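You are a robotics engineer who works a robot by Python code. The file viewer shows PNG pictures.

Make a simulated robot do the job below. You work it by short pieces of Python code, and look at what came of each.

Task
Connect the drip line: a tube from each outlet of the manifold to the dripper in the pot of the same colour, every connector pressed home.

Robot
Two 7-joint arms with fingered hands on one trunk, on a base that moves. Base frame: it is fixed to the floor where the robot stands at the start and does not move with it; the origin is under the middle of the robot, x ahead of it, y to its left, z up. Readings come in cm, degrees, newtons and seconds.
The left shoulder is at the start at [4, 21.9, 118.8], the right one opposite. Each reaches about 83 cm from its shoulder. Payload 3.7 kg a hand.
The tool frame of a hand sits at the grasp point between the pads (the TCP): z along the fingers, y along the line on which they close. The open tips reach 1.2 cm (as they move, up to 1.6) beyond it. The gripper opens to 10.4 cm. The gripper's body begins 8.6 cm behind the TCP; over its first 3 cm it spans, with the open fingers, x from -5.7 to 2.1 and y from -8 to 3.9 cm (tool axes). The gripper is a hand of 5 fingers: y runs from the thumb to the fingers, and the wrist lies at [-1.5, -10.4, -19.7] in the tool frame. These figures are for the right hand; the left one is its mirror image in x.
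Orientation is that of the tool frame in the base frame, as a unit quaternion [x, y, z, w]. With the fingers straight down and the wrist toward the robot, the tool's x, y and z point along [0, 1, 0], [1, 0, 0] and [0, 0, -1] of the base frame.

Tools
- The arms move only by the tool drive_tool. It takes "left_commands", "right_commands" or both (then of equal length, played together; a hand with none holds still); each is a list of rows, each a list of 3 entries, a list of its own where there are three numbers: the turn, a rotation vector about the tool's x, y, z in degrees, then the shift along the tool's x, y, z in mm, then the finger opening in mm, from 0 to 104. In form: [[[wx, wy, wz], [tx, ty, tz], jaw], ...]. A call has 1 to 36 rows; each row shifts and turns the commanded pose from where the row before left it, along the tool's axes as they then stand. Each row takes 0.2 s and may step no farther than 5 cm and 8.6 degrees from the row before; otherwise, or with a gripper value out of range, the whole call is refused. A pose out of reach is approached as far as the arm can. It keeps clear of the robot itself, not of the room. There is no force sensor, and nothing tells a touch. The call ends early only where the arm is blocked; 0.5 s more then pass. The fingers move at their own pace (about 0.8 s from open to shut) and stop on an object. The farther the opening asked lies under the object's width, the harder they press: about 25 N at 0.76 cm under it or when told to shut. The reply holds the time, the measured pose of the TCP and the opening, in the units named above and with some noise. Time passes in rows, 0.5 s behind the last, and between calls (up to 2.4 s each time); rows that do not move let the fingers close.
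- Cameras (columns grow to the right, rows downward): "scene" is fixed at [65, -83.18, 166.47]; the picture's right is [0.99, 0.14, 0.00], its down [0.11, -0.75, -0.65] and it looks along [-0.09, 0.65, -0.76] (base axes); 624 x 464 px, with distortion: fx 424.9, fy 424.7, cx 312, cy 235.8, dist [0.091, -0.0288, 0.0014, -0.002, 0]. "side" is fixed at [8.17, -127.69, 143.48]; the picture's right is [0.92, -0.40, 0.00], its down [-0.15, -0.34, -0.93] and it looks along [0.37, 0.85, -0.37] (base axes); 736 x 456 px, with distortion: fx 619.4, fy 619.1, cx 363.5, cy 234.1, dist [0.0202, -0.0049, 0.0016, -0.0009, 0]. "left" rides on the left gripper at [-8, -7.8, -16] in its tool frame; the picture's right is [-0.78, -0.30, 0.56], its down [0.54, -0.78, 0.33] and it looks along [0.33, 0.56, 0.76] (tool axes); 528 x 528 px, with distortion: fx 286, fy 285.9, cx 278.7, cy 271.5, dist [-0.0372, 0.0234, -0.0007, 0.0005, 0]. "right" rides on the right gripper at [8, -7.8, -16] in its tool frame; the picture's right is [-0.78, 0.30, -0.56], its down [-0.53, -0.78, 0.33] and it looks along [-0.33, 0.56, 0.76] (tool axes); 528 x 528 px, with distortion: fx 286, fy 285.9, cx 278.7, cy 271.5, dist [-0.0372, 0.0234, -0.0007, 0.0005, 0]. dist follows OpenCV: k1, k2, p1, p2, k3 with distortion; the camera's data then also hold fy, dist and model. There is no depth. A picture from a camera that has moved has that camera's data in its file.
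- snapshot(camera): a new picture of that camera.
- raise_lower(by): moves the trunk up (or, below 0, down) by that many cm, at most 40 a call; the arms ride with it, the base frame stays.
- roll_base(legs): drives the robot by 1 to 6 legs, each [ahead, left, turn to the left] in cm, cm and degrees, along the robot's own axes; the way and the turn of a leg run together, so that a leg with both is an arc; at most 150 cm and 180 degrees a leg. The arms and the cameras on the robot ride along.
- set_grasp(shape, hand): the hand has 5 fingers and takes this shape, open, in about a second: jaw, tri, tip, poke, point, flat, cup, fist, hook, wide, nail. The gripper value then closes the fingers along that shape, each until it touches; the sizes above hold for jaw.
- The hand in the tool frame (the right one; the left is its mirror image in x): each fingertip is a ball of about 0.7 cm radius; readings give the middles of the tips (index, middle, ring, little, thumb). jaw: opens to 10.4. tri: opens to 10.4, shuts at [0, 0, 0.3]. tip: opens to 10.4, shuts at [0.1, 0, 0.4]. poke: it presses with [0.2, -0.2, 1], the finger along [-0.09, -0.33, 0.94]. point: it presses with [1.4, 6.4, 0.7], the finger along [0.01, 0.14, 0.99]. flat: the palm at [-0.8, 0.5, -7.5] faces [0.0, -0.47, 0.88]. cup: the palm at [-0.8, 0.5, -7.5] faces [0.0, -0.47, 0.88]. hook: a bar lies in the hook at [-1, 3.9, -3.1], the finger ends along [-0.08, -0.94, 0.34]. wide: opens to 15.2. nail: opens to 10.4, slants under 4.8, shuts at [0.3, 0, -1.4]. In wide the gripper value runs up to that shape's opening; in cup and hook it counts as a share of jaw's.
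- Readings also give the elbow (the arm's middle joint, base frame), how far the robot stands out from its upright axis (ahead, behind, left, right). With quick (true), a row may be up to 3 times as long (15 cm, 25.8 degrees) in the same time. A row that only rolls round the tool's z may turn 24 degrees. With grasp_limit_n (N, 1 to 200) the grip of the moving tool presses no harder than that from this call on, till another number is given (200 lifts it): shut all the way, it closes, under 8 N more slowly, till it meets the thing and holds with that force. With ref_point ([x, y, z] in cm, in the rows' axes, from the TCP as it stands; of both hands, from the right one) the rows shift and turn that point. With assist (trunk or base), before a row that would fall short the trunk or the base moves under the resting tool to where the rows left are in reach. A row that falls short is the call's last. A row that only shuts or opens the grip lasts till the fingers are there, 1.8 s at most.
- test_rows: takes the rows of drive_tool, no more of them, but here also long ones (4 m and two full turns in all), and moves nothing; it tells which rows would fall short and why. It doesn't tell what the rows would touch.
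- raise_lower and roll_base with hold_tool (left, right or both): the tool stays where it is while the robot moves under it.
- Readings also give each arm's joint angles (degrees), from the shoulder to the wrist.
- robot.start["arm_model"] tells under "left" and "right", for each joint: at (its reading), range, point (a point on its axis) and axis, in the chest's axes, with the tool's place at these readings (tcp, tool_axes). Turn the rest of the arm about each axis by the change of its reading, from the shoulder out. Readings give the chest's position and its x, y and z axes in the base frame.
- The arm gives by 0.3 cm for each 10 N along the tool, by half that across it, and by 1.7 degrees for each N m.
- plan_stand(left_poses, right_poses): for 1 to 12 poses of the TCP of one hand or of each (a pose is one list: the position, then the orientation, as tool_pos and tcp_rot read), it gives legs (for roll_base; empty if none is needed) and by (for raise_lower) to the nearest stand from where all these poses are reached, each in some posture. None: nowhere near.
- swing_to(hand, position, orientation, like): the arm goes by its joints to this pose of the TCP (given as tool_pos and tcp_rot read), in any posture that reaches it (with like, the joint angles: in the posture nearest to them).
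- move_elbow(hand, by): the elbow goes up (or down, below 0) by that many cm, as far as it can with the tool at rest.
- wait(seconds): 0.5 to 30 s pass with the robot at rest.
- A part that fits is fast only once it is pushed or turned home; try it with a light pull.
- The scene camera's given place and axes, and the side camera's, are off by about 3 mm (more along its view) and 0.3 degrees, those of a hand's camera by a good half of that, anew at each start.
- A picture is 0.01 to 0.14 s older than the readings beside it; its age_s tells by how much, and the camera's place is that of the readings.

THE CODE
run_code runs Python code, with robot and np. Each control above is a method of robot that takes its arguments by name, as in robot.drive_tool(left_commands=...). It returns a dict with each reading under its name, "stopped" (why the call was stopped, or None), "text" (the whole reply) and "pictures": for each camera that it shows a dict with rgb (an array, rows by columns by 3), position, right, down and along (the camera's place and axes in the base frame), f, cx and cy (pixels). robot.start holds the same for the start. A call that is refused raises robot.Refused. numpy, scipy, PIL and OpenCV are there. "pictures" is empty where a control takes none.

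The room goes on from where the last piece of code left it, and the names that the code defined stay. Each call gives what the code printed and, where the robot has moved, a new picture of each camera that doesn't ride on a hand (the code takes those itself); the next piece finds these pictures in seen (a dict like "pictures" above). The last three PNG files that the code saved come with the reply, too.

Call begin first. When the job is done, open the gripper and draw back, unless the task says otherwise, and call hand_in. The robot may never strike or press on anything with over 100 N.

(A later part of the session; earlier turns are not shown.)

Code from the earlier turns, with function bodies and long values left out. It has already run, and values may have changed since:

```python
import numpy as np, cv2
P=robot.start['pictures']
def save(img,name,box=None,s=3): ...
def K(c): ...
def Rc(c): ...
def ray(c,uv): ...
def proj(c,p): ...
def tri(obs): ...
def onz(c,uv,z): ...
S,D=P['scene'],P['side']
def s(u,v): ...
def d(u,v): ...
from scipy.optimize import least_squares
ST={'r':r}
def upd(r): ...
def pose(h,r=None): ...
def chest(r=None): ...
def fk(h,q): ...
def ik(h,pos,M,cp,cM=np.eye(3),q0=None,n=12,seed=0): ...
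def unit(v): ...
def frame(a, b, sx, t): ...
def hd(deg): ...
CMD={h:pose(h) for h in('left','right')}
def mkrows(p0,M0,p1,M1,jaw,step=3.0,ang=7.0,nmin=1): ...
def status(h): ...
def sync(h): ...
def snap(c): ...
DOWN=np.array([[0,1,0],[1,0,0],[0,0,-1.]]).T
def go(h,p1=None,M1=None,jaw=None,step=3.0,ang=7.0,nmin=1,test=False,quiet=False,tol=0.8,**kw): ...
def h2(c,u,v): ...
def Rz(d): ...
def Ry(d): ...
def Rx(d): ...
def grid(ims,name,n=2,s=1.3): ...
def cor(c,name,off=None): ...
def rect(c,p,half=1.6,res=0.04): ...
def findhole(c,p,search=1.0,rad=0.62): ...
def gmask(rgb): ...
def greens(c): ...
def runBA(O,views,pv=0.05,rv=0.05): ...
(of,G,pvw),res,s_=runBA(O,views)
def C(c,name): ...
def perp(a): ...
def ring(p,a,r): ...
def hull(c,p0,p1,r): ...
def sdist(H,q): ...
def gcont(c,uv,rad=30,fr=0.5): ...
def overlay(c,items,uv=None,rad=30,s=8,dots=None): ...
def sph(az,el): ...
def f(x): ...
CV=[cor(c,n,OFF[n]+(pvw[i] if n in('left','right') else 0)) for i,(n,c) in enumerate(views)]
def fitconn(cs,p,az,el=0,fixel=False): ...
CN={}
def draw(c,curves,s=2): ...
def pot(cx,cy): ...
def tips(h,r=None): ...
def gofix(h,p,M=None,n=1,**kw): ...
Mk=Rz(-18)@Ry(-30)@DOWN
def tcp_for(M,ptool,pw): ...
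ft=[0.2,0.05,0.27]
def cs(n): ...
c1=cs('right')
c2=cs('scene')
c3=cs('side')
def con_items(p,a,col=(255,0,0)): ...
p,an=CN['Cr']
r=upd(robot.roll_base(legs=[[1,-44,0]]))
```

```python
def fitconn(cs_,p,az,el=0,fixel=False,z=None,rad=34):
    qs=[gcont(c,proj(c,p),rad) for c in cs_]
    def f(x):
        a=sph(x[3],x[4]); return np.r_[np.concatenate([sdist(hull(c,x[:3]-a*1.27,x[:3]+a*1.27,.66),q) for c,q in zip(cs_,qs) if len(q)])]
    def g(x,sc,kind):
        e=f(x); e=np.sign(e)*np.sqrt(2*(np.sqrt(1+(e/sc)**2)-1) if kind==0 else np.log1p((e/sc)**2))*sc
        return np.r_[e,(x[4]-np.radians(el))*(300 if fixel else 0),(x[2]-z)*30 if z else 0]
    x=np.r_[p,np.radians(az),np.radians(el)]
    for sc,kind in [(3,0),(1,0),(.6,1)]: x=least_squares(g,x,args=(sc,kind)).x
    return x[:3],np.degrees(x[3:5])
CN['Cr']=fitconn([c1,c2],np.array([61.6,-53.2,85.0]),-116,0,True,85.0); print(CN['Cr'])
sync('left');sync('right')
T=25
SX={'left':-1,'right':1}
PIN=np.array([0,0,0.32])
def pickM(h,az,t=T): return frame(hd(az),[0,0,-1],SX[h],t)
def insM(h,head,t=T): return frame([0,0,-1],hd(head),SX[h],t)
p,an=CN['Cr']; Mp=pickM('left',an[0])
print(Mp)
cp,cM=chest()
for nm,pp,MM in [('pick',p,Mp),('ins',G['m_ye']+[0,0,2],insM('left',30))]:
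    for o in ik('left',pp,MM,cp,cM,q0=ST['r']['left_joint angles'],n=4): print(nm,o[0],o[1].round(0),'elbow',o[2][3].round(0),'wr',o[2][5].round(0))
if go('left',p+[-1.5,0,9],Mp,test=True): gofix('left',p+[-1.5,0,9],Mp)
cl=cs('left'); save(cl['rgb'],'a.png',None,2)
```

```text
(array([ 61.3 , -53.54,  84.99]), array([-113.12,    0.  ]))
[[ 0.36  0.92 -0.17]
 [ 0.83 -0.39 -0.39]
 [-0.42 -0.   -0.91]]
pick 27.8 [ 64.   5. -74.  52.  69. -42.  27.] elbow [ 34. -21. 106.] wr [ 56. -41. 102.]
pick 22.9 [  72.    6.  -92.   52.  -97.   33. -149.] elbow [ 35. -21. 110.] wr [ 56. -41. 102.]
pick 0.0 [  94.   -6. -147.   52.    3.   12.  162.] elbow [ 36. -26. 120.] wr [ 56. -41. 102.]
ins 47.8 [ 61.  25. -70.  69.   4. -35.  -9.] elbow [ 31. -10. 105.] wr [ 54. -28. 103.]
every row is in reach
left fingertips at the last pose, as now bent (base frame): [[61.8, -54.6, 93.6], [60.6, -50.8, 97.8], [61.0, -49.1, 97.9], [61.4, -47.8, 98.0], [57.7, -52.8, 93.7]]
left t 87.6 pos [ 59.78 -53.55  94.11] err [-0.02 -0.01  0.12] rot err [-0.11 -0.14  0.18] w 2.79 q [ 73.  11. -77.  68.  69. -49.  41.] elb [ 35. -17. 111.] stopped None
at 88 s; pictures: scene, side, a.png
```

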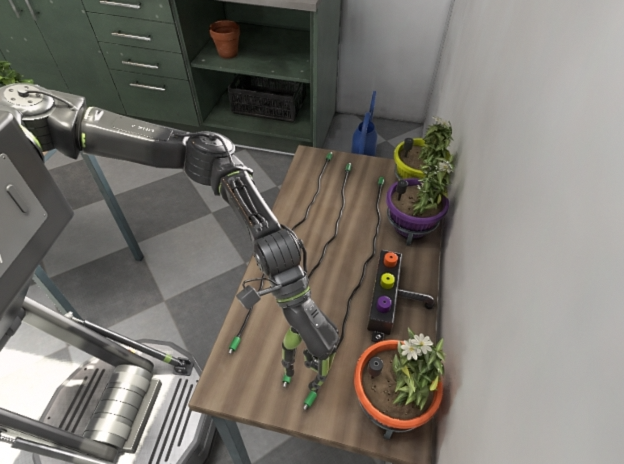

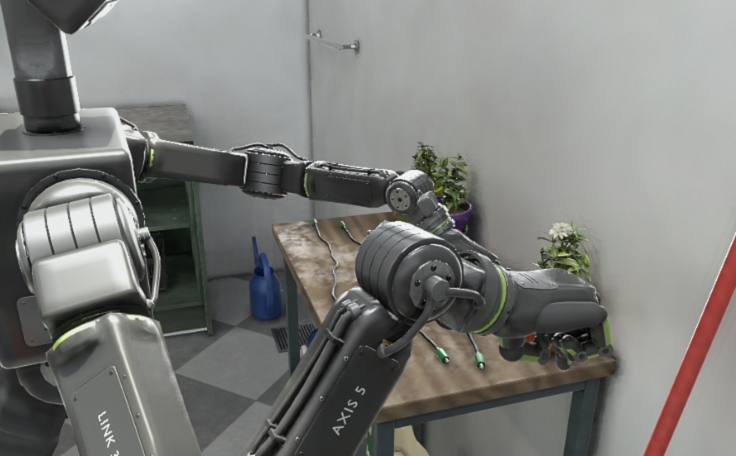

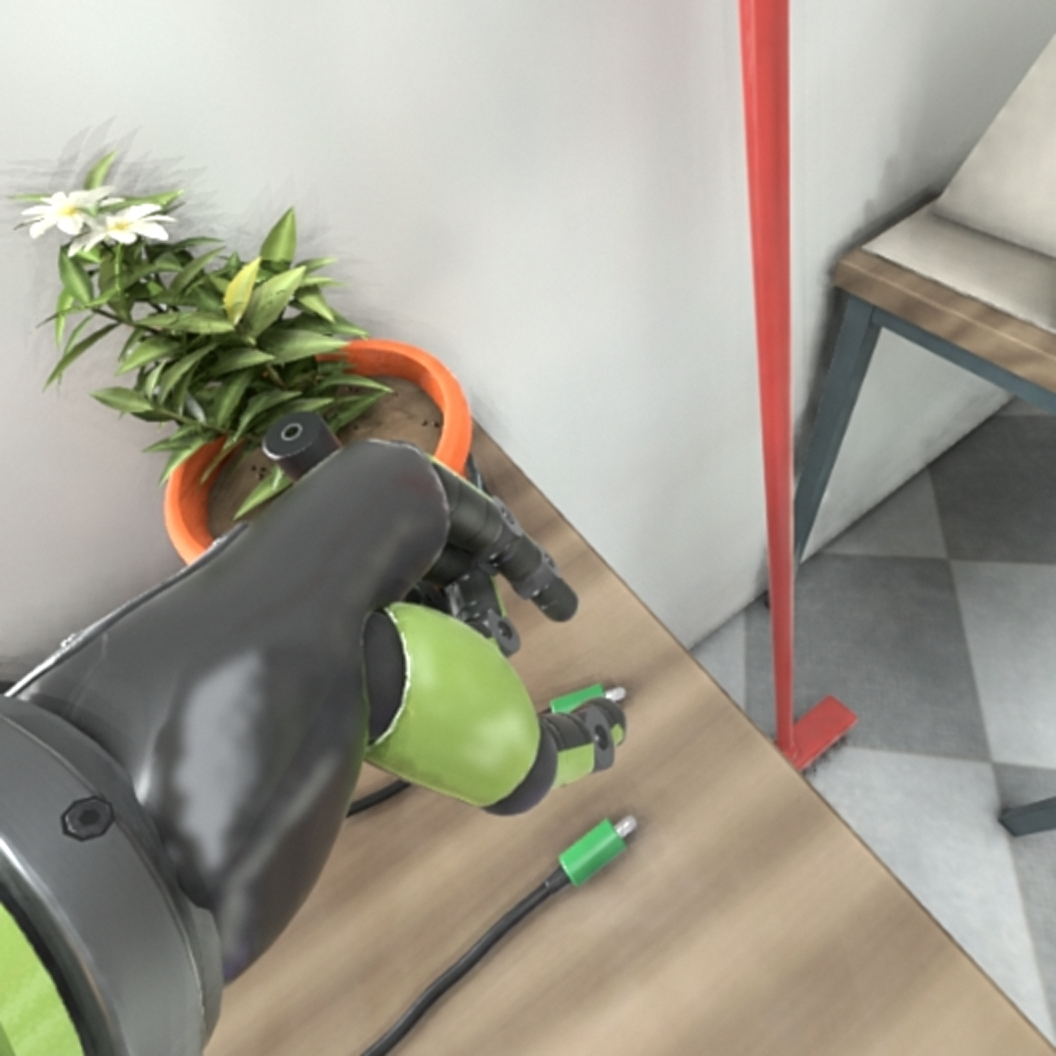

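```python
uv,sc,q=findhole(cl,G['d_or'],0.6); print(sc,q-G['d_or'])
print(fitconn([cl],CN['Br'][0],-96,0,True,84.97),CN['Br'])
gofix('left',tcp_for(Mp,PIN,p+[0,0,2.2]),Mp)
cl=cs('left'); a=sph(*np.radians(an))
def tipitems(h): return [(t-[0,0,.01],t+[0,0,.01],.05,(0,255,255)) for t in tips(h)[[0,4]]]
def ov(c,items,at,h=None,rad=45,s=7):
    im=overlay(c,items,proj(c,at),rad,s)
    if h:
        x0,y0=proj(c,at)-rad
        for t in tips(h)[[0,4]]:
            u=(proj(c,t)-[x0,y0])*s; rr=0.7*c['f']/((t-c['position'])@c['along'])*s
            cv2.circle(im,tuple(int(v) for v in u),int(rr),(0,255,255),1,cv2.LINE_AA)
    return im
c2=cs('scene')
grid([ov(cl,con_items(p,a),p+[0,0,1],'left'),ov(c2,con_items(p,a),p,'left')],'a.png',2,1); print(tips('left'))
```

```text
0.8471649952309052 [0.44 0.04 0.  ]
(array([ 56.56, -49.7 ,  84.99]), array([-95.74,   0.  ])) (array([ 56.34, -49.73,  84.97]), array([-96.,   0.]))
left t 90.0 pos [ 61.2  -53.4   87.31] err [-0.16  0.02 -0.17] rot err [-0.06  0.21 -0.48] w 2.79 q [ 68.   7. -78.  57.  72. -42.  31.] elb [ 35. -20. 108.] stopped None
[[ 63.11 -54.45  86.95]
 [ 61.95 -50.55  91.16]
 [ 62.54 -48.96  91.24]
 [ 62.85 -47.64  91.42]
 [ 59.05 -52.65  87.08]]
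at 90 s; pictures: scene, side, a.png
```

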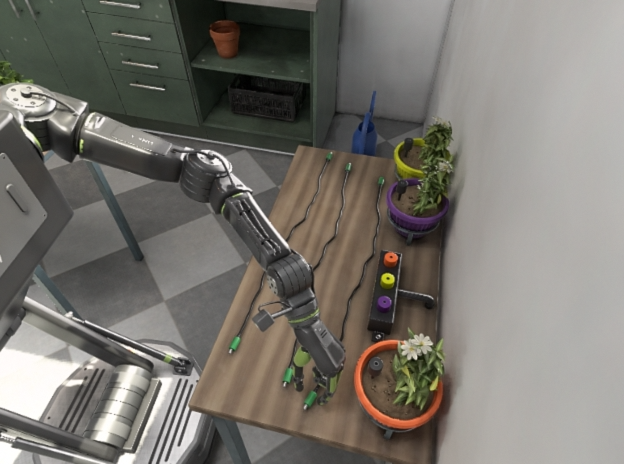

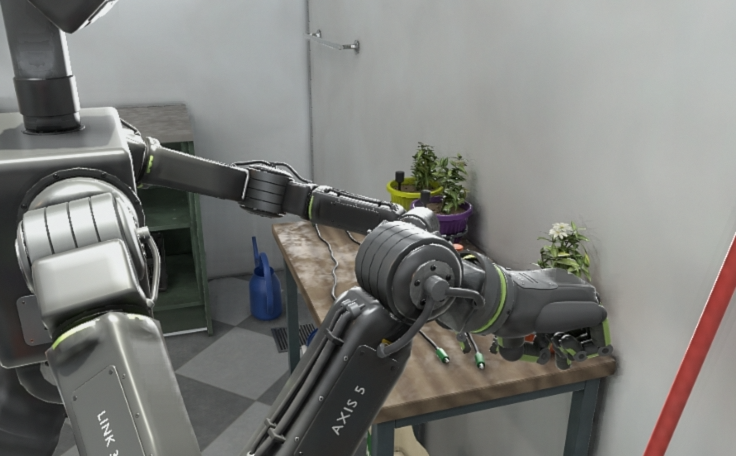

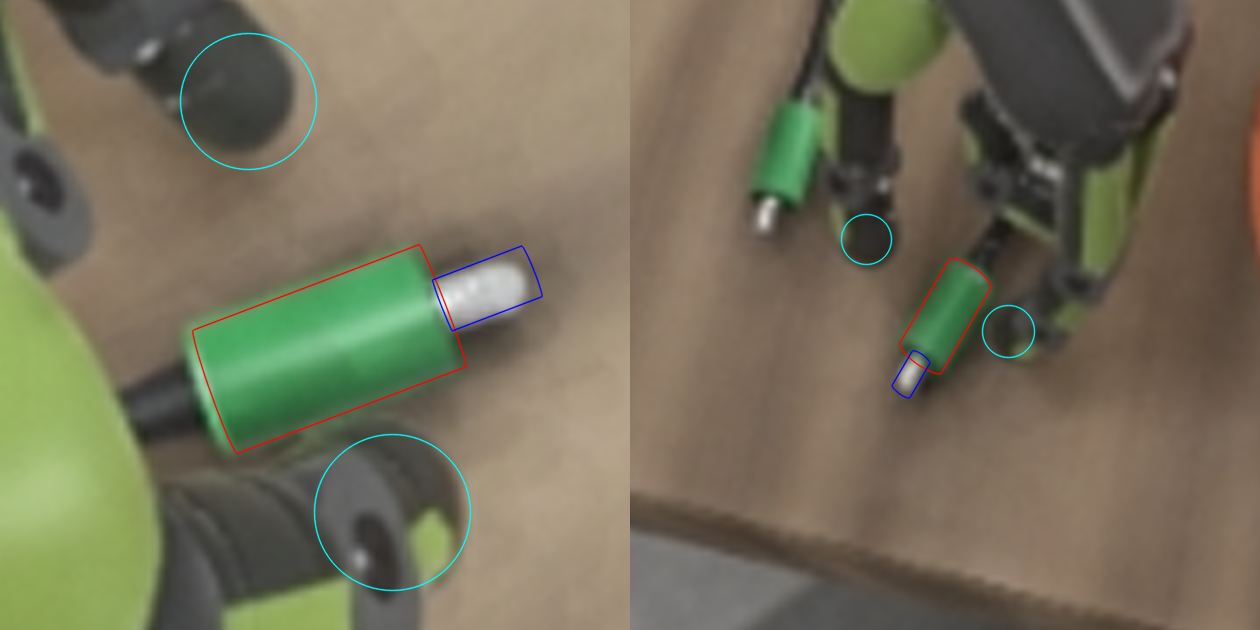

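```python
def shift(h,d,**kw): return go(h,CMD[h][0]+np.array(d,float),**kw)
def pinpos(h): return tips(h)[[0,4]].mean(0)
tgt=np.array([61.4,-53.5,85.05])
shift('left',tgt+[0,0,0.5]-pinpos('left'),step=.6); print(pinpos('left'))
shift('left',tgt-pinpos('left'),step=.3); print(pinpos('left'))
go('left',jaw=18,nmin=2); print(pinpos('left'),ST['r']['left_fingertips'])
t1=ov(cs('left'),con_items(p,a),p,'left')
go('left',jaw=0,nmin=3); print(pinpos('left'),ST['r']['left_fingertips'])
t2=ov(cs('left'),con_items(p,a),p,'left')
shift('left',[0,0,3],step=.8); print(pinpos('left'),ST['r']['left_fingertips'])
t3=ov(cs('left'),con_items(p+[0,0,3],a),p+[0,0,3],'left')
t4=ov(cs('scene'),con_items(p+[0,0,3],a),p+[0,0,3],'left')
grid([t1,t2,t3,t4],'a.png',2,1)
```

```text
left t 91.1 pos [ 61.54 -53.24  85.93] err [-0.14  0.13 -0.09] rot err [-0.11  0.04 -0.54] w 2.79 q [ 67.   6. -78.  54.  73. -40.  28.] elb [ 34. -20. 107.] stopped None
[ 61.42 -53.39  85.63]
left t 91.8 pos [ 61.53 -53.4   85.29] err [-0.13  0.09 -0.14] rot err [-0.06  0.21 -0.48] w 2.79 q [ 66.   6. -78.  53.  73. -40.  27.] elb [ 34. -20. 107.] stopped None
[ 61.41 -53.55  84.99]
left t 92.6 pos [ 61.53 -53.42  85.31] err [-0.13  0.07 -0.12] rot err [-0.06  0.21 -0.48] w 1.57 q [ 66.   6. -78.  53.  73. -40.  27.] elb [ 34. -20. 107.] stopped None
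[ 61.35 -53.61  84.97] [[-0.17, 1.62, 0.5], [0.93, -0.28, -4.67], [2.54, -0.73, -5.58], [3.63, -0.81, -6.24], [0.02, -1.79, 0.32]]
left t 94.3 pos [ 61.6  -53.67  85.72] err [-0.06 -0.18  0.29] rot err [-0.41 -0.15 -0.57] w 0.28 q [ 67.   6. -77.  53.  73. -40.  27.] elb [ 34. -21. 107.] stopped None
[ 61.45 -53.85  85.56] [[-0.25, 0.52, 0.43], [0.91, -0.37, -5.78], [2.56, -0.55, -6.43], [3.61, -0.61, -6.91], [-0.02, -0.64, 0.06]]
left t 95.6 pos [ 61.61 -53.36  88.24] err [-0.05  0.13 -0.19] rot err [ 0.05  0.05 -0.39] w 0.02 q [ 69.   7. -77.  57.  72. -43.  30.] elb [ 35. -20. 108.] stopped None
[ 61.35 -53.52  87.99] [[-0.15, 0.27, 0.37], [0.95, -0.38, -4.75], [2.53, -0.75, -5.68], [3.7, -0.75, -6.28], [-0.09, -0.61, 0.3]]
at 96 s; pictures: scene, side, a.png
```

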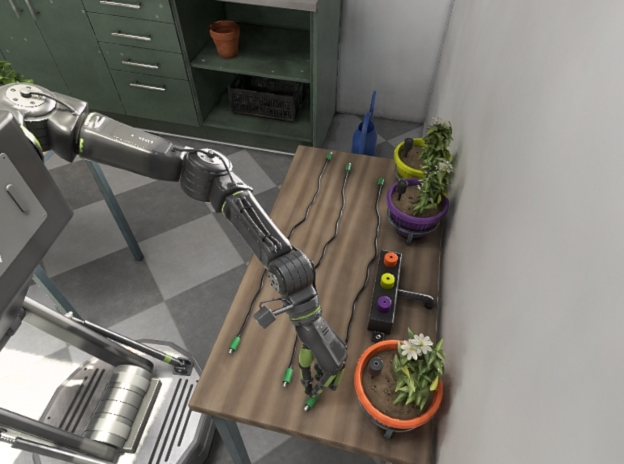

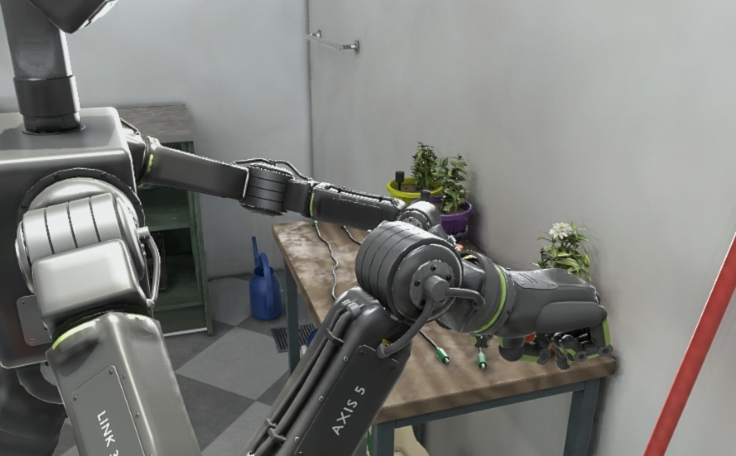

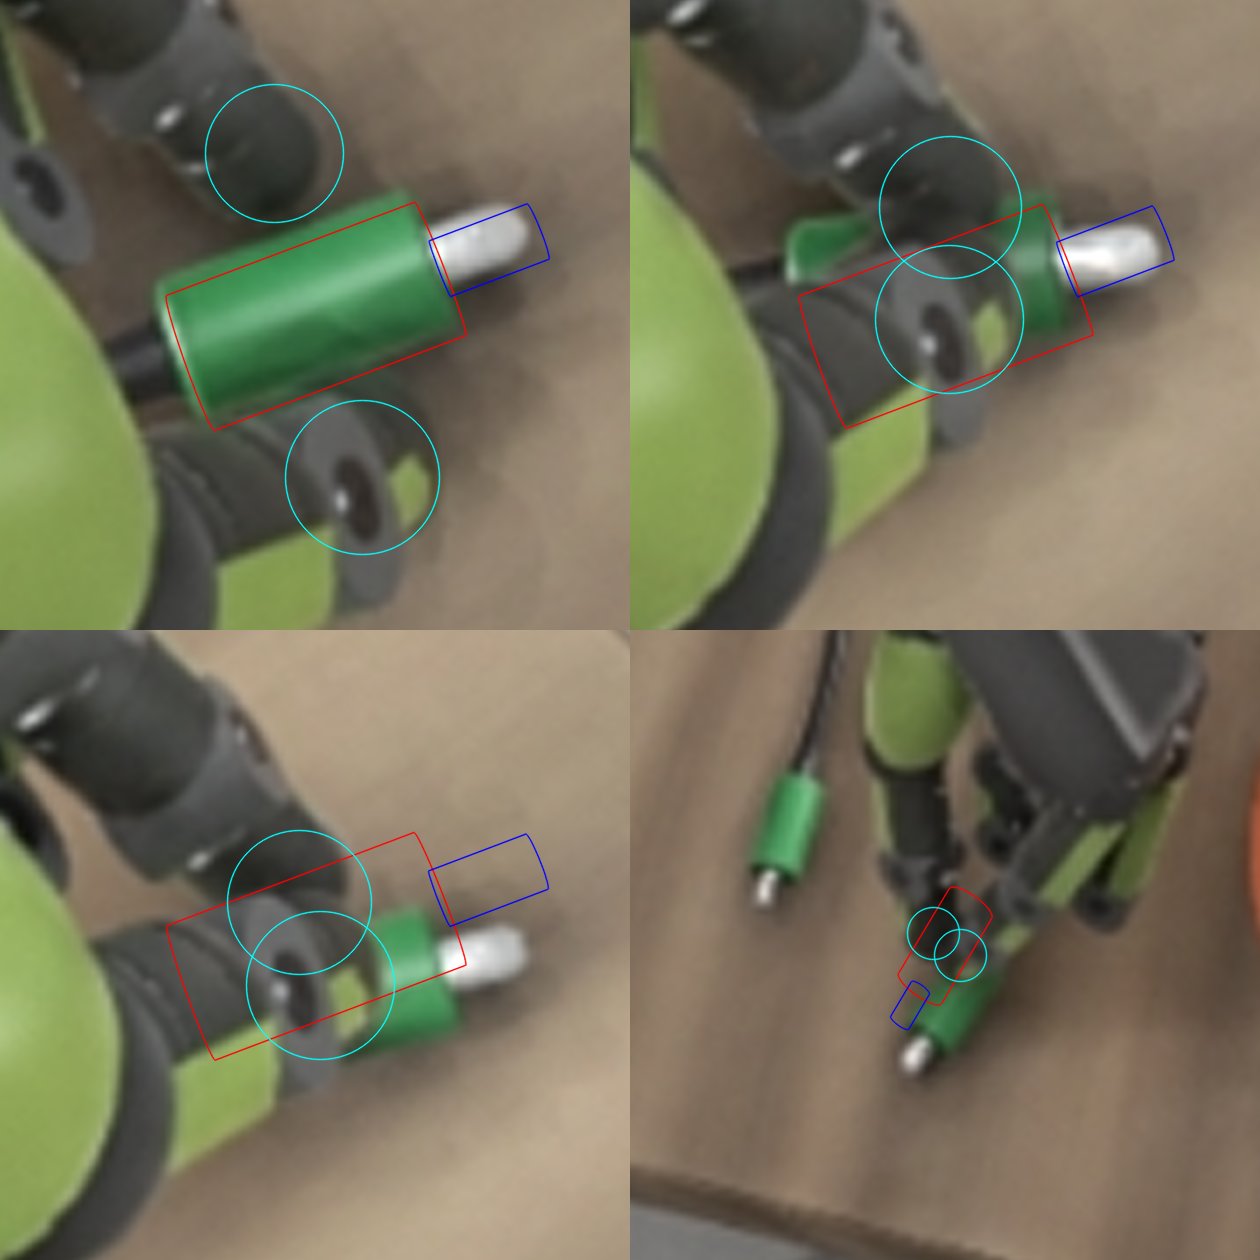

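```python
go('left',jaw=30,nmin=2)
CAMT={'right':np.array([8,-7.8,-16.]),'left':np.array([-8,-7.8,-16.])}
CAMR={h:(pose(h,robot.start)[1].T@Rc(P[h]).T) for h in('left','right')}
def vcam(h,p,M):
    c=dict(P[h]); c['position']=p+M@CAMT[h]; c['right'],c['down'],c['along']=(M@CAMR[h]).T; return c
Mo=Rz(50)@Ry(-52)@DOWN; po=np.array([49,-74,93.])-Mo@CAMT['right']
print(po,proj(vcam('right',po,Mo),[61.3,-53.5,85]),'wrist',po+Mo@np.array([-1.5,-10.4,-19.7]))
cp,cM=chest()
for o in ik('right',po,Mo,cp,cM,q0=ST['r']['right_joint angles'],n=3): print(o[0],o[1].round(0),'elbow',o[2][3].round(0),'wr',o[2][5].round(0))
# broom
print(tri([h2(cl_,u,v) for cl_,u,v in [(CV[0],1056,490)]]+[(S,(0,0))])[1] if 0 else '')
go('right',po+[-4,-2,6],Mo,test=True)
```

```text
left t 97.0 pos [ 61.59 -53.4   88.22] err [-0.07  0.09 -0.21] rot err [-0.03 -0.04 -0.43] w 2.75 q [ 69.   7. -77.  57.  72. -43.  30.] elb [ 35. -20. 108.] stopped None
[ 66.32 -65.81  89.3 ] [ 98.13 263.46] wrist [ 53.37 -83.57  93.23]
43.4 [ 47.  35. -49.  45. -21.  50.  71.] elbow [ 25. -83. 102.] wr [ 53. -84.  93.]
42.5 [ 39.  20.  -0.  45. 106. -64. -94.] elbow [ 25. -76.  97.] wr [ 53. -84.  93.]

every row is in reach
right fingertips at the last pose, as now bent (base frame): [[62.4, -67.4, 95.2], [60.5, -71.3, 97.9], [61.2, -73.0, 98.1], [61.9, -74.2, 98.4], [59.7, -69.9, 97.6]]
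at 97 s; pictures: scene, side
```

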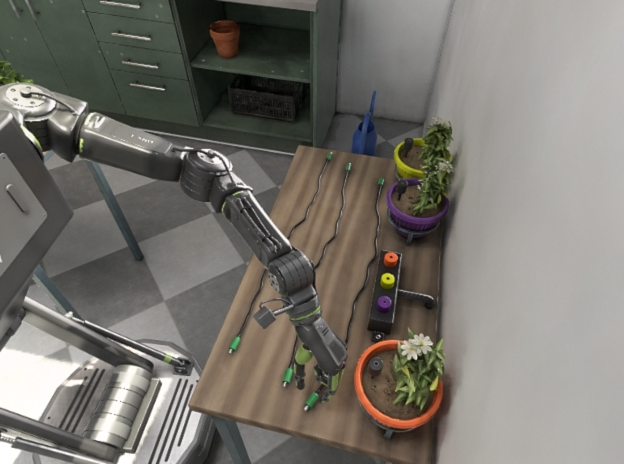

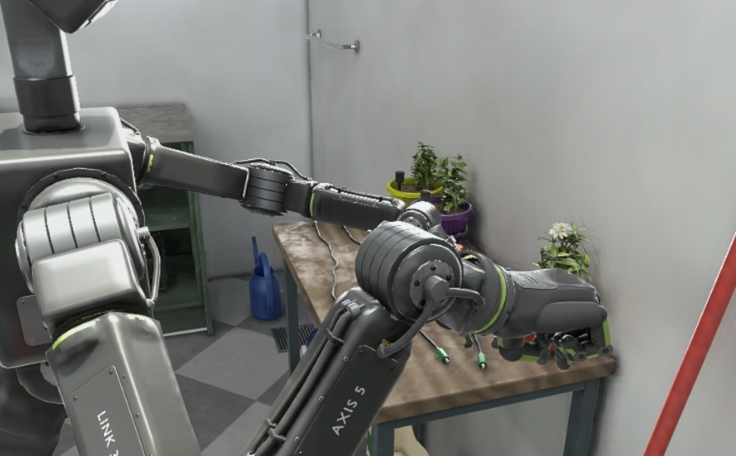

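```python
o1,d1=ray(D,(650,455));o2,d2=ray(D,(735,240)); n_=np.cross(d1,d2)
for uv in [(1005,180),(850,370)]:
    o,d_=ray(c1,(uv[0]/2,uv[1]/2)); print('broom',o+d_*((o1-o)@n_)/(d_@n_))
go('right',po+[-4,-2,6],Mo); gofix('right',po+[0,0,-1],Mo)
cr=cs('right'); save(cr['rgb'],'a.png',None,2)
```

```text
broom [ 80.2  -81.08 126.71]
broom [ 77.4  -80.77 112.28]
right t 99.7 pos [ 62.32 -67.45  95.37] err [0.   0.36 0.07] rot err [ 0.06  0.06 -0.18] w 0.02 q [ 29.  22.   7.  70.  98. -65. -75.] elb [ 21. -78.  95.] stopped None
right t 101.4 pos [ 66.23 -65.86  88.13] err [-0.09 -0.05 -0.17] rot err [-0.09 -0.21  0.2 ] w 0.02 q [ 39.  17.   7.  44. 100. -67. -95.] elb [ 25. -75.  97.] stopped None
at 101 s; pictures: scene, side, a.png
```

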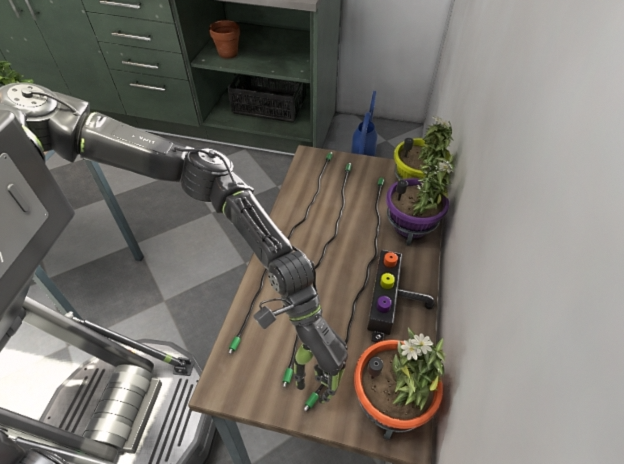

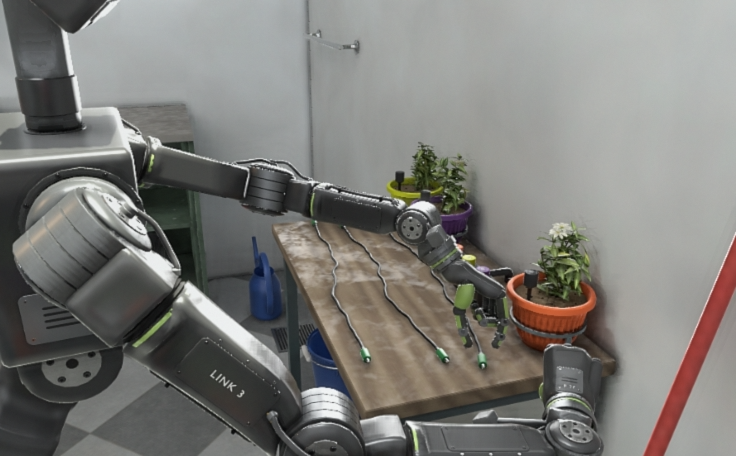

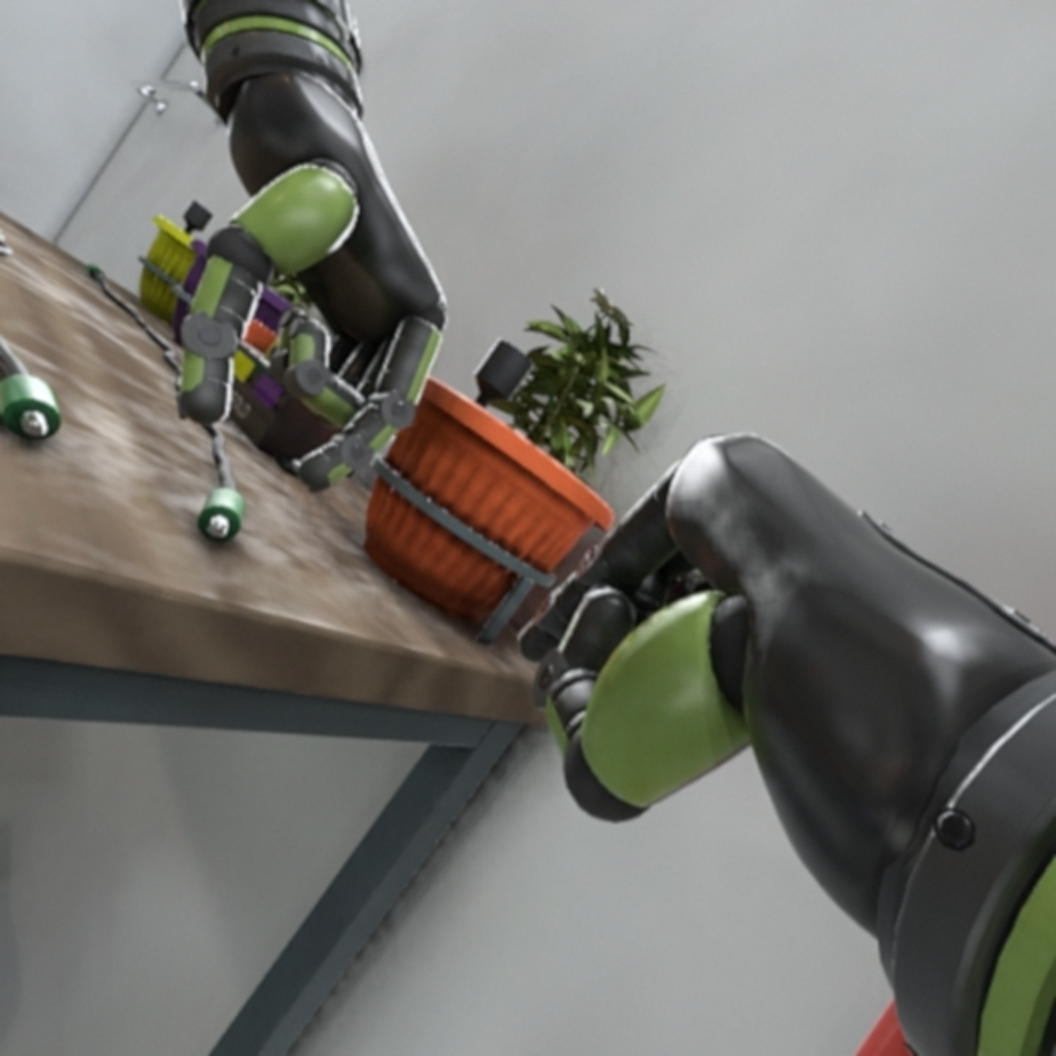

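```python
def virt(c,at,half=3.5,n=520,up=(0,0,1)):
    at=np.array(at,float); al=unit(at-c['position']); rt=unit(np.cross(al,up)); dn=np.cross(al,rt)
    f_=n/2/half*np.linalg.norm(at-c['position'])
    g=(np.arange(n)-(n-1)/2)/f_; X,Y=np.meshgrid(g,g)
    pw=c['position']+al+X.reshape(-1,1)*rt+Y.reshape(-1,1)*dn
    q=(pw-c['position'])@Rc(c).T; x=q[:,0]/q[:,2]; y=q[:,1]/q[:,2]; r2=x*x+y*y; k1,k2,p1,p2,k3=c['dist']; rad=1+k1*r2+k2*r2**2
    u=c['f']*(x*rad+2*p1*x*y+p2*(r2+2*x*x))+c['cx']; v=c['fy']*(y*rad+p1*(r2+2*y*y)+2*p2*x*y)+c['cy']
    im=cv2.remap(c['rgb'],u.reshape(n,n).astype(np.float32),v.reshape(n,n).astype(np.float32),cv2.INTER_CUBIC)
    return dict(rgb=im,position=c['position'],right=rt,down=dn,along=al,f=f_,fy=f_,cx=(n-1)/2,cy=(n-1)/2,dist=np.zeros(5))
def vv(c,at,items=(),h=None,half=3.5,n=520,txt=None,gain=1.0,up=(0,0,1)):
    v=virt(c,at,half,n,up); a=v['rgb'].copy()
    if gain!=1: a=(255*(a/255.)**(1/gain)).astype(np.uint8)
    for p0,p1,r_,col in items:
        H=hull(v,np.array(p0),np.array(p1),r_); cv2.polylines(a,[np.round(H*8).astype(np.int32)],True,col,1,cv2.LINE_AA,3)
    if h:
        for t in tips(h)[[0,4]]:
            u=proj(v,t); cv2.circle(a,tuple(int(x) for x in u),int(0.7*v['f']/((t-v['position'])@v['along'])),(0,255,255),1,cv2.LINE_AA)
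    if txt: cv2.putText(a,txt,(4,18),0,0.6,(255,255,0),2)
    return a
c2=cs('scene')
p,an=CN['Cr']=fitconn([cr,c2],p+[0.2,0,0],-118,0,True,85.0); a=sph(*np.radians(an)); print(p,an)
Mp=pickM('left',an[0])
gofix('left',tcp_for(Mp,PIN,p+[0.1,0,1.5]),Mp,jaw=26)
tl=[]
for dz in [0.3,0.0,-0.2,-0.4]:
    if dz==0.3: shift('left',p+[0.1,0,dz]-pinpos('left'),step=.5); zc=dz
    else: shift('left',[0,0,dz-zc]); zc=dz
    print(dz,pinpos('left'),ST['r']['left_fingertips'][0],ST['r']['left_fingertips'][4])
    tl.append(vv(cs('right'),p+[0,0,1],con_items(p,a),'left',txt=str(dz)))
grid(tl,'a.png',2,1)
```

```text
[ 61.66 -53.62  84.92] [-114.76    0.  ]
left t 102.5 pos [ 61.77 -53.62  86.76] err [-0.05 -0.13  0.05] rot err [-0.02  0.25  0.2 ] w 2.55 q [ 67.   5. -76.  53.  74. -42.  26.] elb [ 34. -21. 107.] stopped None
left t 103.4 pos [ 61.96 -53.4   85.35] err [ 0.06 -0.08 -0.15] rot err [-0.03  0.22  0.05] w 2.55 q [ 66.   5. -76.  51.  74. -41.  23.] elb [ 34. -21. 107.] stopped None
0.3 [ 61.86 -53.57  85.02] [-0.04, 2.02, 0.43] [-0.03, -2.06, 0.33]
left t 103.8 pos [ 62.05 -53.41  85.3 ] err [ 0.15 -0.09  0.1 ] rot err [0.03 0.12 0.06] w 2.57 q [ 66.   4. -76.  50.  74. -41.  23.] elb [ 34. -21. 107.] stopped None
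0.0 [ 61.95 -53.58  84.97] [-0.04, 2.02, 0.43] [-0.03, -2.06, 0.33]
left t 104.3 pos [ 62.03 -53.39  85.28] err [ 0.13 -0.07  0.28] rot err [0.03 0.12 0.06] w 2.54 q [ 66.   4. -76.  50.  74. -41.  23.] elb [ 34. -21. 107.] stopped None
-0.2 [ 61.93 -53.56  84.95] [-0.04, 2.02, 0.43] [-0.03, -2.06, 0.33]
left t 104.7 pos [ 62.03 -53.39  85.28] err [ 0.13 -0.07  0.48] rot err [-0.03  0.22  0.05] w 2.55 q [ 66.   4. -76.  50.  74. -41.  23.] elb [ 34. -21. 107.] stopped None
-0.4 [ 61.93 -53.56  84.95] [-0.04, 2.02, 0.43] [-0.03, -2.06, 0.33]
at 105 s; pictures: scene, side, a.png
```

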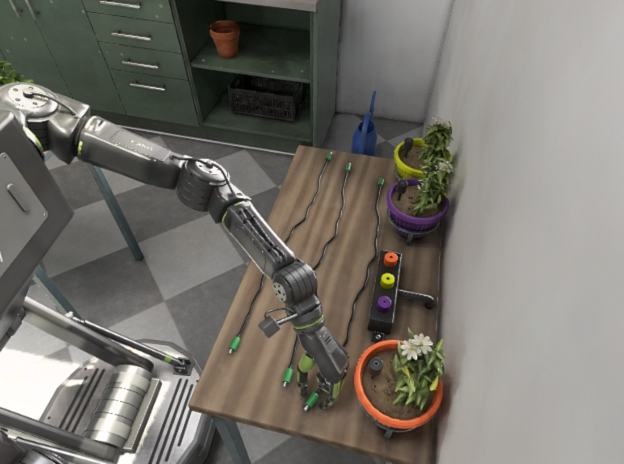

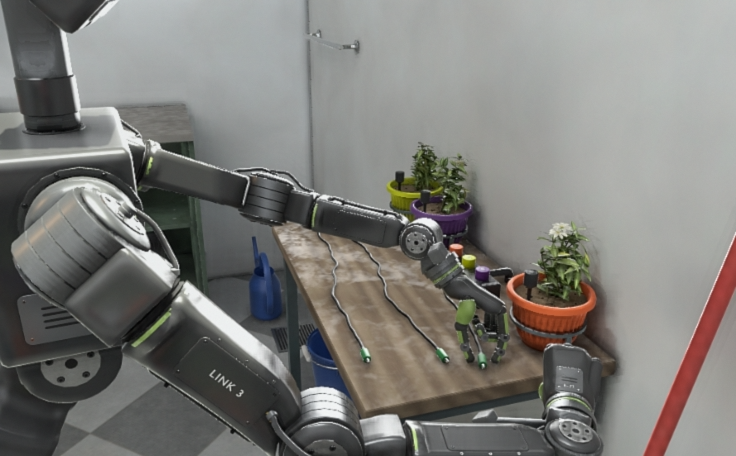

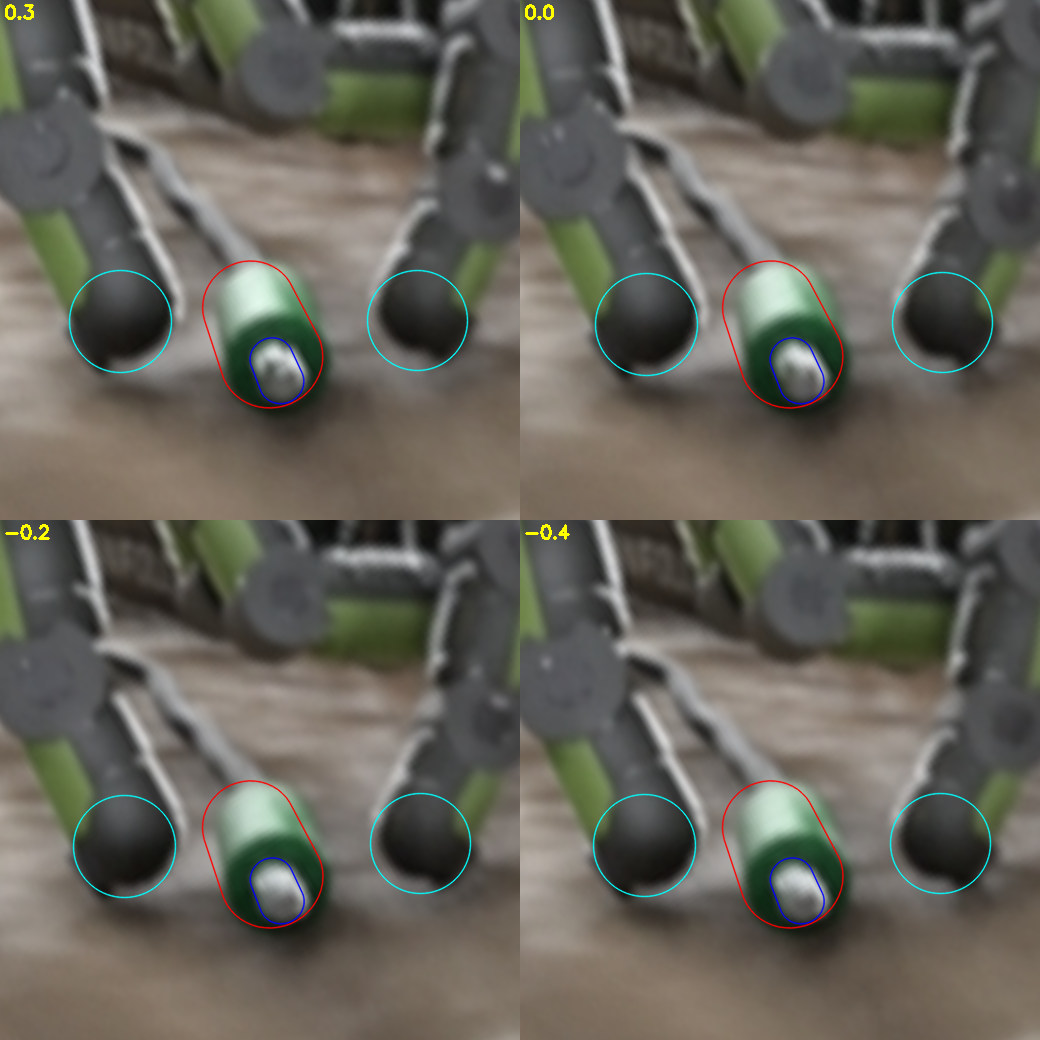

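```python
shift('left',[-0.15,0.05,0.42]); print(pinpos('left'))
tl=[]
def rep(h,txt,at=None,items=()):
    r=ST['r']; print(txt,'pin',pinpos(h),r[h+'_fingertips'][0],r[h+'_fingertips'][4],'w',r[h+'_width'])
    o='right' if h=='left' else 'left'
    tl.append(vv(cs(o),pinpos(h)+[0,0,.5] if at is None else at,items,h,txt=txt,gain=1.3))
go('left',jaw=17,nmin=2,grasp_limit_n=6); rep('left','17')
go('left',jaw=0,nmin=2,grasp_limit_n=6); rep('left','shut 6N')
shift('left',[0,0,2.4],step=.6); rep('left','lift')
grid(tl,'a.png',3,1)
```

```text
left t 105.4 pos [ 61.84 -53.44  85.27] err [ 0.09 -0.17  0.05] rot err [0.07 0.28 0.03] w 2.59 q [ 66.   5. -76.  51.  74. -41.  24.] elb [ 34. -21. 107.] stopped None
[ 61.78 -53.6   84.96]
left t 106.3 pos [ 61.87 -53.45  85.12] err [ 0.12 -0.18 -0.1 ] rot err [-0.04  0.24  0.11] w 1.85 q [ 66.   5. -76.  51.  74. -41.  24.] elb [ 34. -21. 107.] stopped None
17 pin [ 61.81 -53.55  84.93] [-0.07, 1.4, 0.26] [0.02, -1.42, 0.18] w 1.85
left t 107.2 pos [ 61.89 -53.43  85.15] err [ 0.14 -0.16 -0.07] rot err [-0.04  0.24  0.11] w 1.46 q [ 66.   5. -76.  51.  74. -41.  24.] elb [ 34. -21. 107.] stopped None
shut 6N pin [ 61.78 -53.65  84.85] [-0.09, 1.22, 0.4] [-0.11, -1.24, 0.35] w 1.46
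left t 108.7 pos [ 61.78 -53.33  87.66] err [ 0.03 -0.06  0.04] rot err [0.04 0.16 0.22] w 0.01 q [ 69.   6. -78.  55.  75. -43.  27.] elb [ 35. -20. 108.] stopped None
lift pin [ 61.56 -53.46  87.41] [-0.16, 0.49, 0.35] [-0.01, -0.77, 0.28] w 0.01
at 109 s; pictures: scene, side, a.png
```

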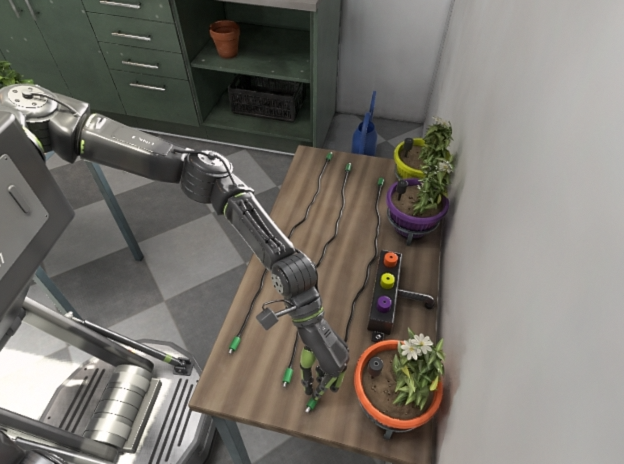

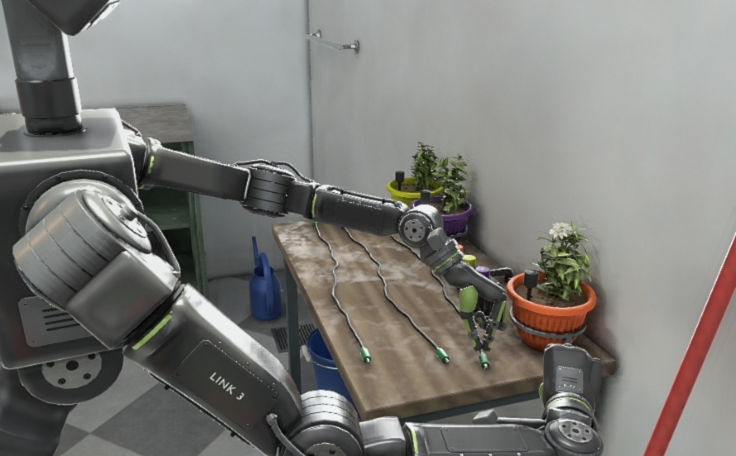

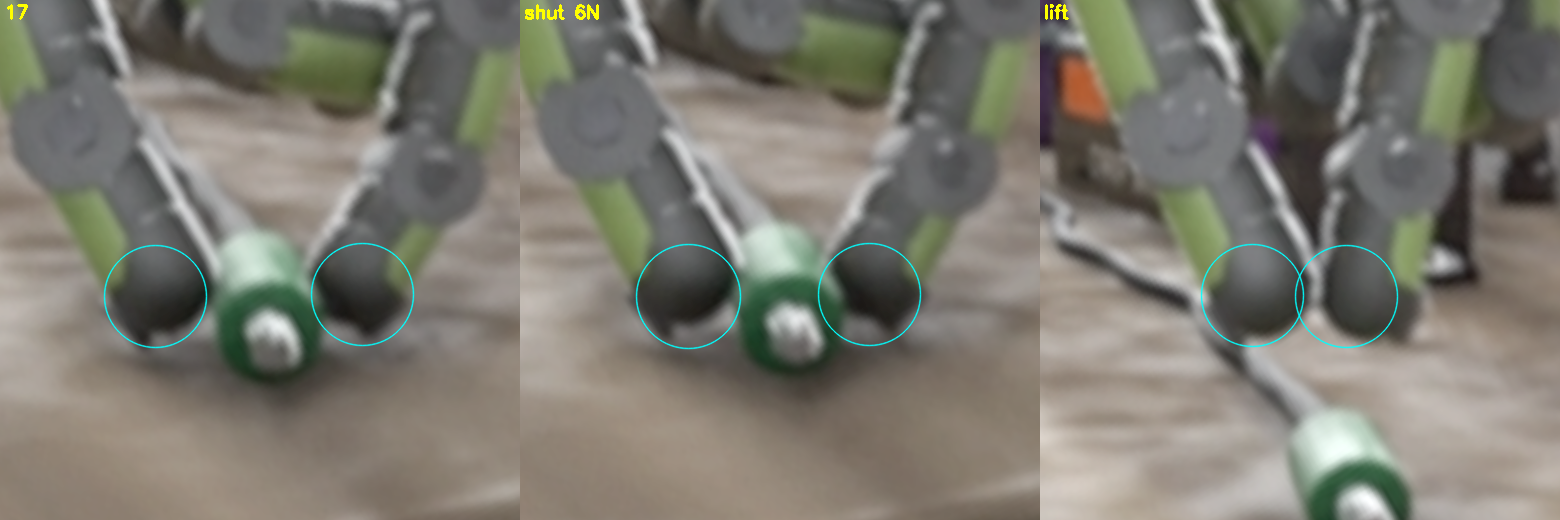

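```python
shift('left',[0,0,2])
r=upd(robot.set_grasp(shape='nail',hand='left'))
go('left',jaw=25,nmin=3); print(ST['r']['left_fingertips'])
cr=cs('right');c2=cs('scene');cl=cs('left')
p,an=CN['Cr']=fitconn([cr,c2],p+[0.1,0,0],-116,0,True,84.95); a=sph(*np.radians(an)); print(p,an)
NPIN={'left':np.array([-0.27,0,-1.43]),'right':np.array([0.27,0,-1.43])}
Mp=pickM('left',an[0],8)
gofix('left',tcp_for(Mp,NPIN['left'],p+[0,0,2.0]),Mp)
tl=[];rep('left','hover',p+[0,0,1.5],con_items(p,a))
tl.append(vv(cs('left'),p+[0,0,1],con_items(p,a),'left')); tl.append(vv(cs('scene'),p+[0,0,1],con_items(p,a),'left',half=6))
grid(tl,'a.png',3,1)
```

```text
left t 109.4 pos [ 61.72 -53.31  89.52] err [-0.03 -0.04 -0.1 ] rot err [0.1  0.06 0.23] w 0.01 q [ 70.   7. -77.  57.  74. -45.  29.] elb [ 35. -20. 109.] stopped None
left t 112.7 pos [ 61.72 -53.35  89.49] err [-0.03 -0.08 -0.13] rot err [0.03 0.12 0.06] w 2.59 q [ 70.   7. -77.  57.  74. -45.  29.] elb [ 35. -20. 109.] stopped None
[[-0.26, 1.91, -1.24], [0.92, -0.31, -4.69], [2.42, -0.66, -5.66], [3.62, -0.8, -6.05], [-0.28, -2.08, -1.45]]
[ 61.98 -53.85  84.95] [-113.79    0.  ]
left t 114.5 pos [ 62.04 -53.68  85.51] err [0.03 0.11 0.02] rot err [ 0.07  0.12 -0.12] w 2.57 q [ 72.   1. -86.  54.  57. -48.  40.] elb [ 35. -23. 109.] stopped None
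hover pin [ 61.95 -53.75  86.91] [-0.26, 1.91, -1.24] [-0.32, -2.02, -1.5] w 2.57
at 115 s; pictures: scene, side, a.png
```

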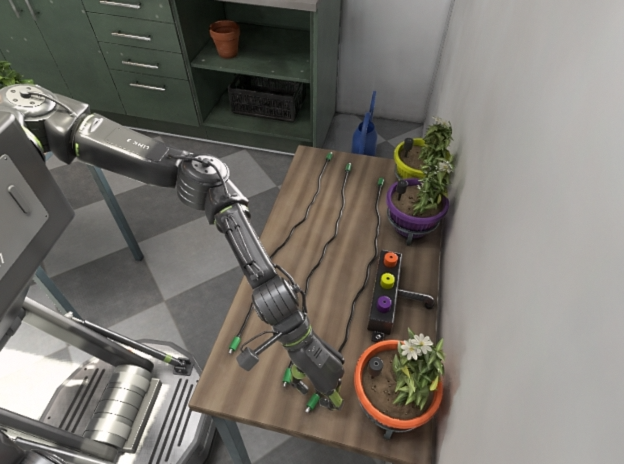

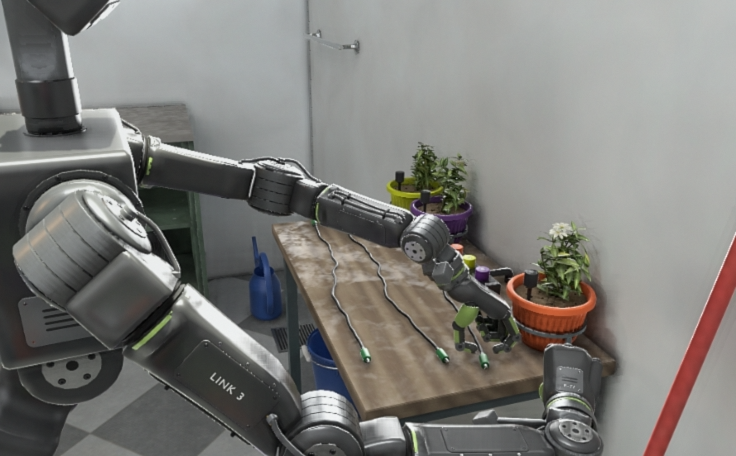

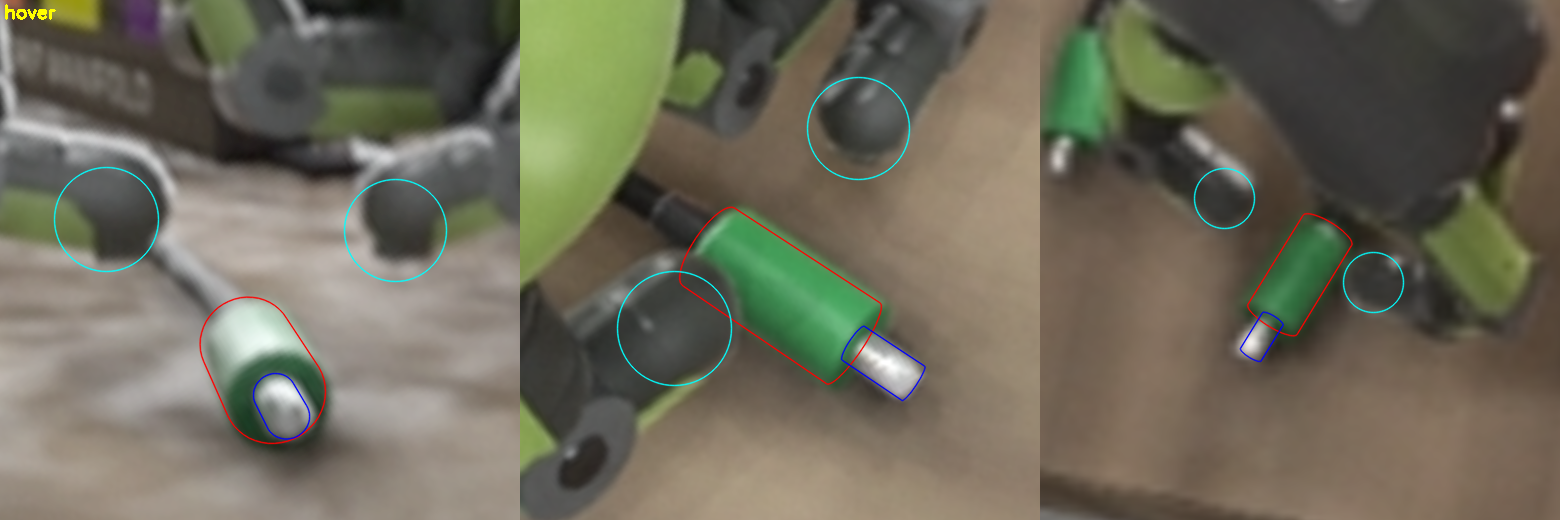

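```python
go('left',jaw=21,nmin=2); print(ST['r']['left_fingertips'])
tl=[]
shift('left',p+[0.05,0,0.3]-pinpos('left'),step=.5)
for i in range(6):
    z0=pose('left')[0][2]; shift('left',[0,0,-0.15]); print(pinpos('left'))
    if pose('left')[0][2]-CMD['left'][0][2]>0.12: break
rep('left','down')
go('left',jaw=0,nmin=4,grasp_limit_n=5); rep('left','shut 5N')
shift('left',[0,0,0.5],step=.5); rep('left','lift .5')
shift('left',[0,0,2.0],step=.6); rep('left','lift')
grid(tl,'a.png',2,1)
```

```text
left t 115.4 pos [ 62.05 -53.64  85.47] err [ 0.04  0.15 -0.02] rot err [ 0.07  0.12 -0.12] w 1.97 q [ 72.   1. -86.  54.  57. -48.  40.] elb [ 35. -23. 109.] stopped None
[[-0.34, 1.62, -1.4], [0.87, -0.45, -4.89], [2.5, -0.69, -5.69], [3.65, -0.8, -6.27], [-0.36, -1.69, -1.56]]
left t 116.7 pos [ 62.24 -53.73  83.96] err [0.16 0.16 0.21] rot err [ 0.07  0.12 -0.12] w 2.08 q [ 71.  -0. -86.  52.  57. -46.  38.] elb [ 35. -24. 109.] stopped None
left t 117.1 pos [ 62.09 -53.66  83.67] err [0.01 0.23 0.07] rot err [ 0.07  0.12 -0.12] w 2.08 q [ 70.  -0. -86.  52.  57. -46.  39.] elb [ 35. -24. 109.] stopped None
[ 62.06 -53.73  85.17]
left t 117.8 pos [ 62.17 -53.76  83.51] err [0.09 0.13 0.06] rot err [ 0.07  0.12 -0.12] w 2.08 q [ 70.  -0. -86.  51.  57. -45.  38.] elb [ 35. -24. 109.] stopped None
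[ 62.14 -53.83  85.01]
left t 118.2 pos [ 62.19 -53.72  83.36] err [0.11 0.17 0.06] rot err [ 0.07  0.12 -0.12] w 2.08 q [ 70.  -0. -86.  51.  57. -45.  38.] elb [ 35. -24. 109.] stopped None
[ 62.16 -53.79  84.86]
left t 118.7 pos [ 62.23 -53.65  83.29] err [0.15 0.24 0.14] rot err [ 0.07  0.12 -0.12] w 2.08 q [ 70.  -0. -86.  51.  57. -45.  38.] elb [ 35. -24. 108.] stopped None
[ 62.2  -53.72  84.79]
down pin [ 62.2  -53.72  84.79] [-0.28, 1.87, -1.47] [-0.3, -1.88, -1.48] w 2.08
left t 120.0 pos [ 62.21 -53.65  83.26] err [0.13 0.24 0.11] rot err [ 0.07  0.12 -0.12] w 1.08 q [ 70.  -0. -86.  50.  57. -45.  38.] elb [ 34. -24. 108.] stopped None
shut 5N pin [ 62.04 -53.63  84.8 ] [-0.33, 1.1, -1.43] [-0.2, -1.44, -1.61] w 1.08
left t 120.5 pos [ 62.21 -53.68  83.77] err [0.13 0.21 0.12] rot err [-0.03  0.05 -0.11] w 0.91 q [ 70.  -0. -86.  51.  57. -46.  38.] elb [ 35. -24. 108.] stopped None
lift .5 pin [ 62.03 -53.73  85.22] [-0.38, 1.09, -1.34] [-0.26, -1.38, -1.5] w 0.91
left t 121.8 pos [ 62.11 -53.72  85.86] err [0.03 0.17 0.21] rot err [ 0.07  0.12 -0.12] w 0.91 q [ 72.   1. -86.  54.  58. -47.  39.] elb [ 35. -23. 110.] stopped None
lift pin [ 61.93 -53.77  87.31] [-0.38, 1.09, -1.34] [-0.26, -1.38, -1.5] w 0.91
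at 122 s; pictures: scene, side, a.png
```

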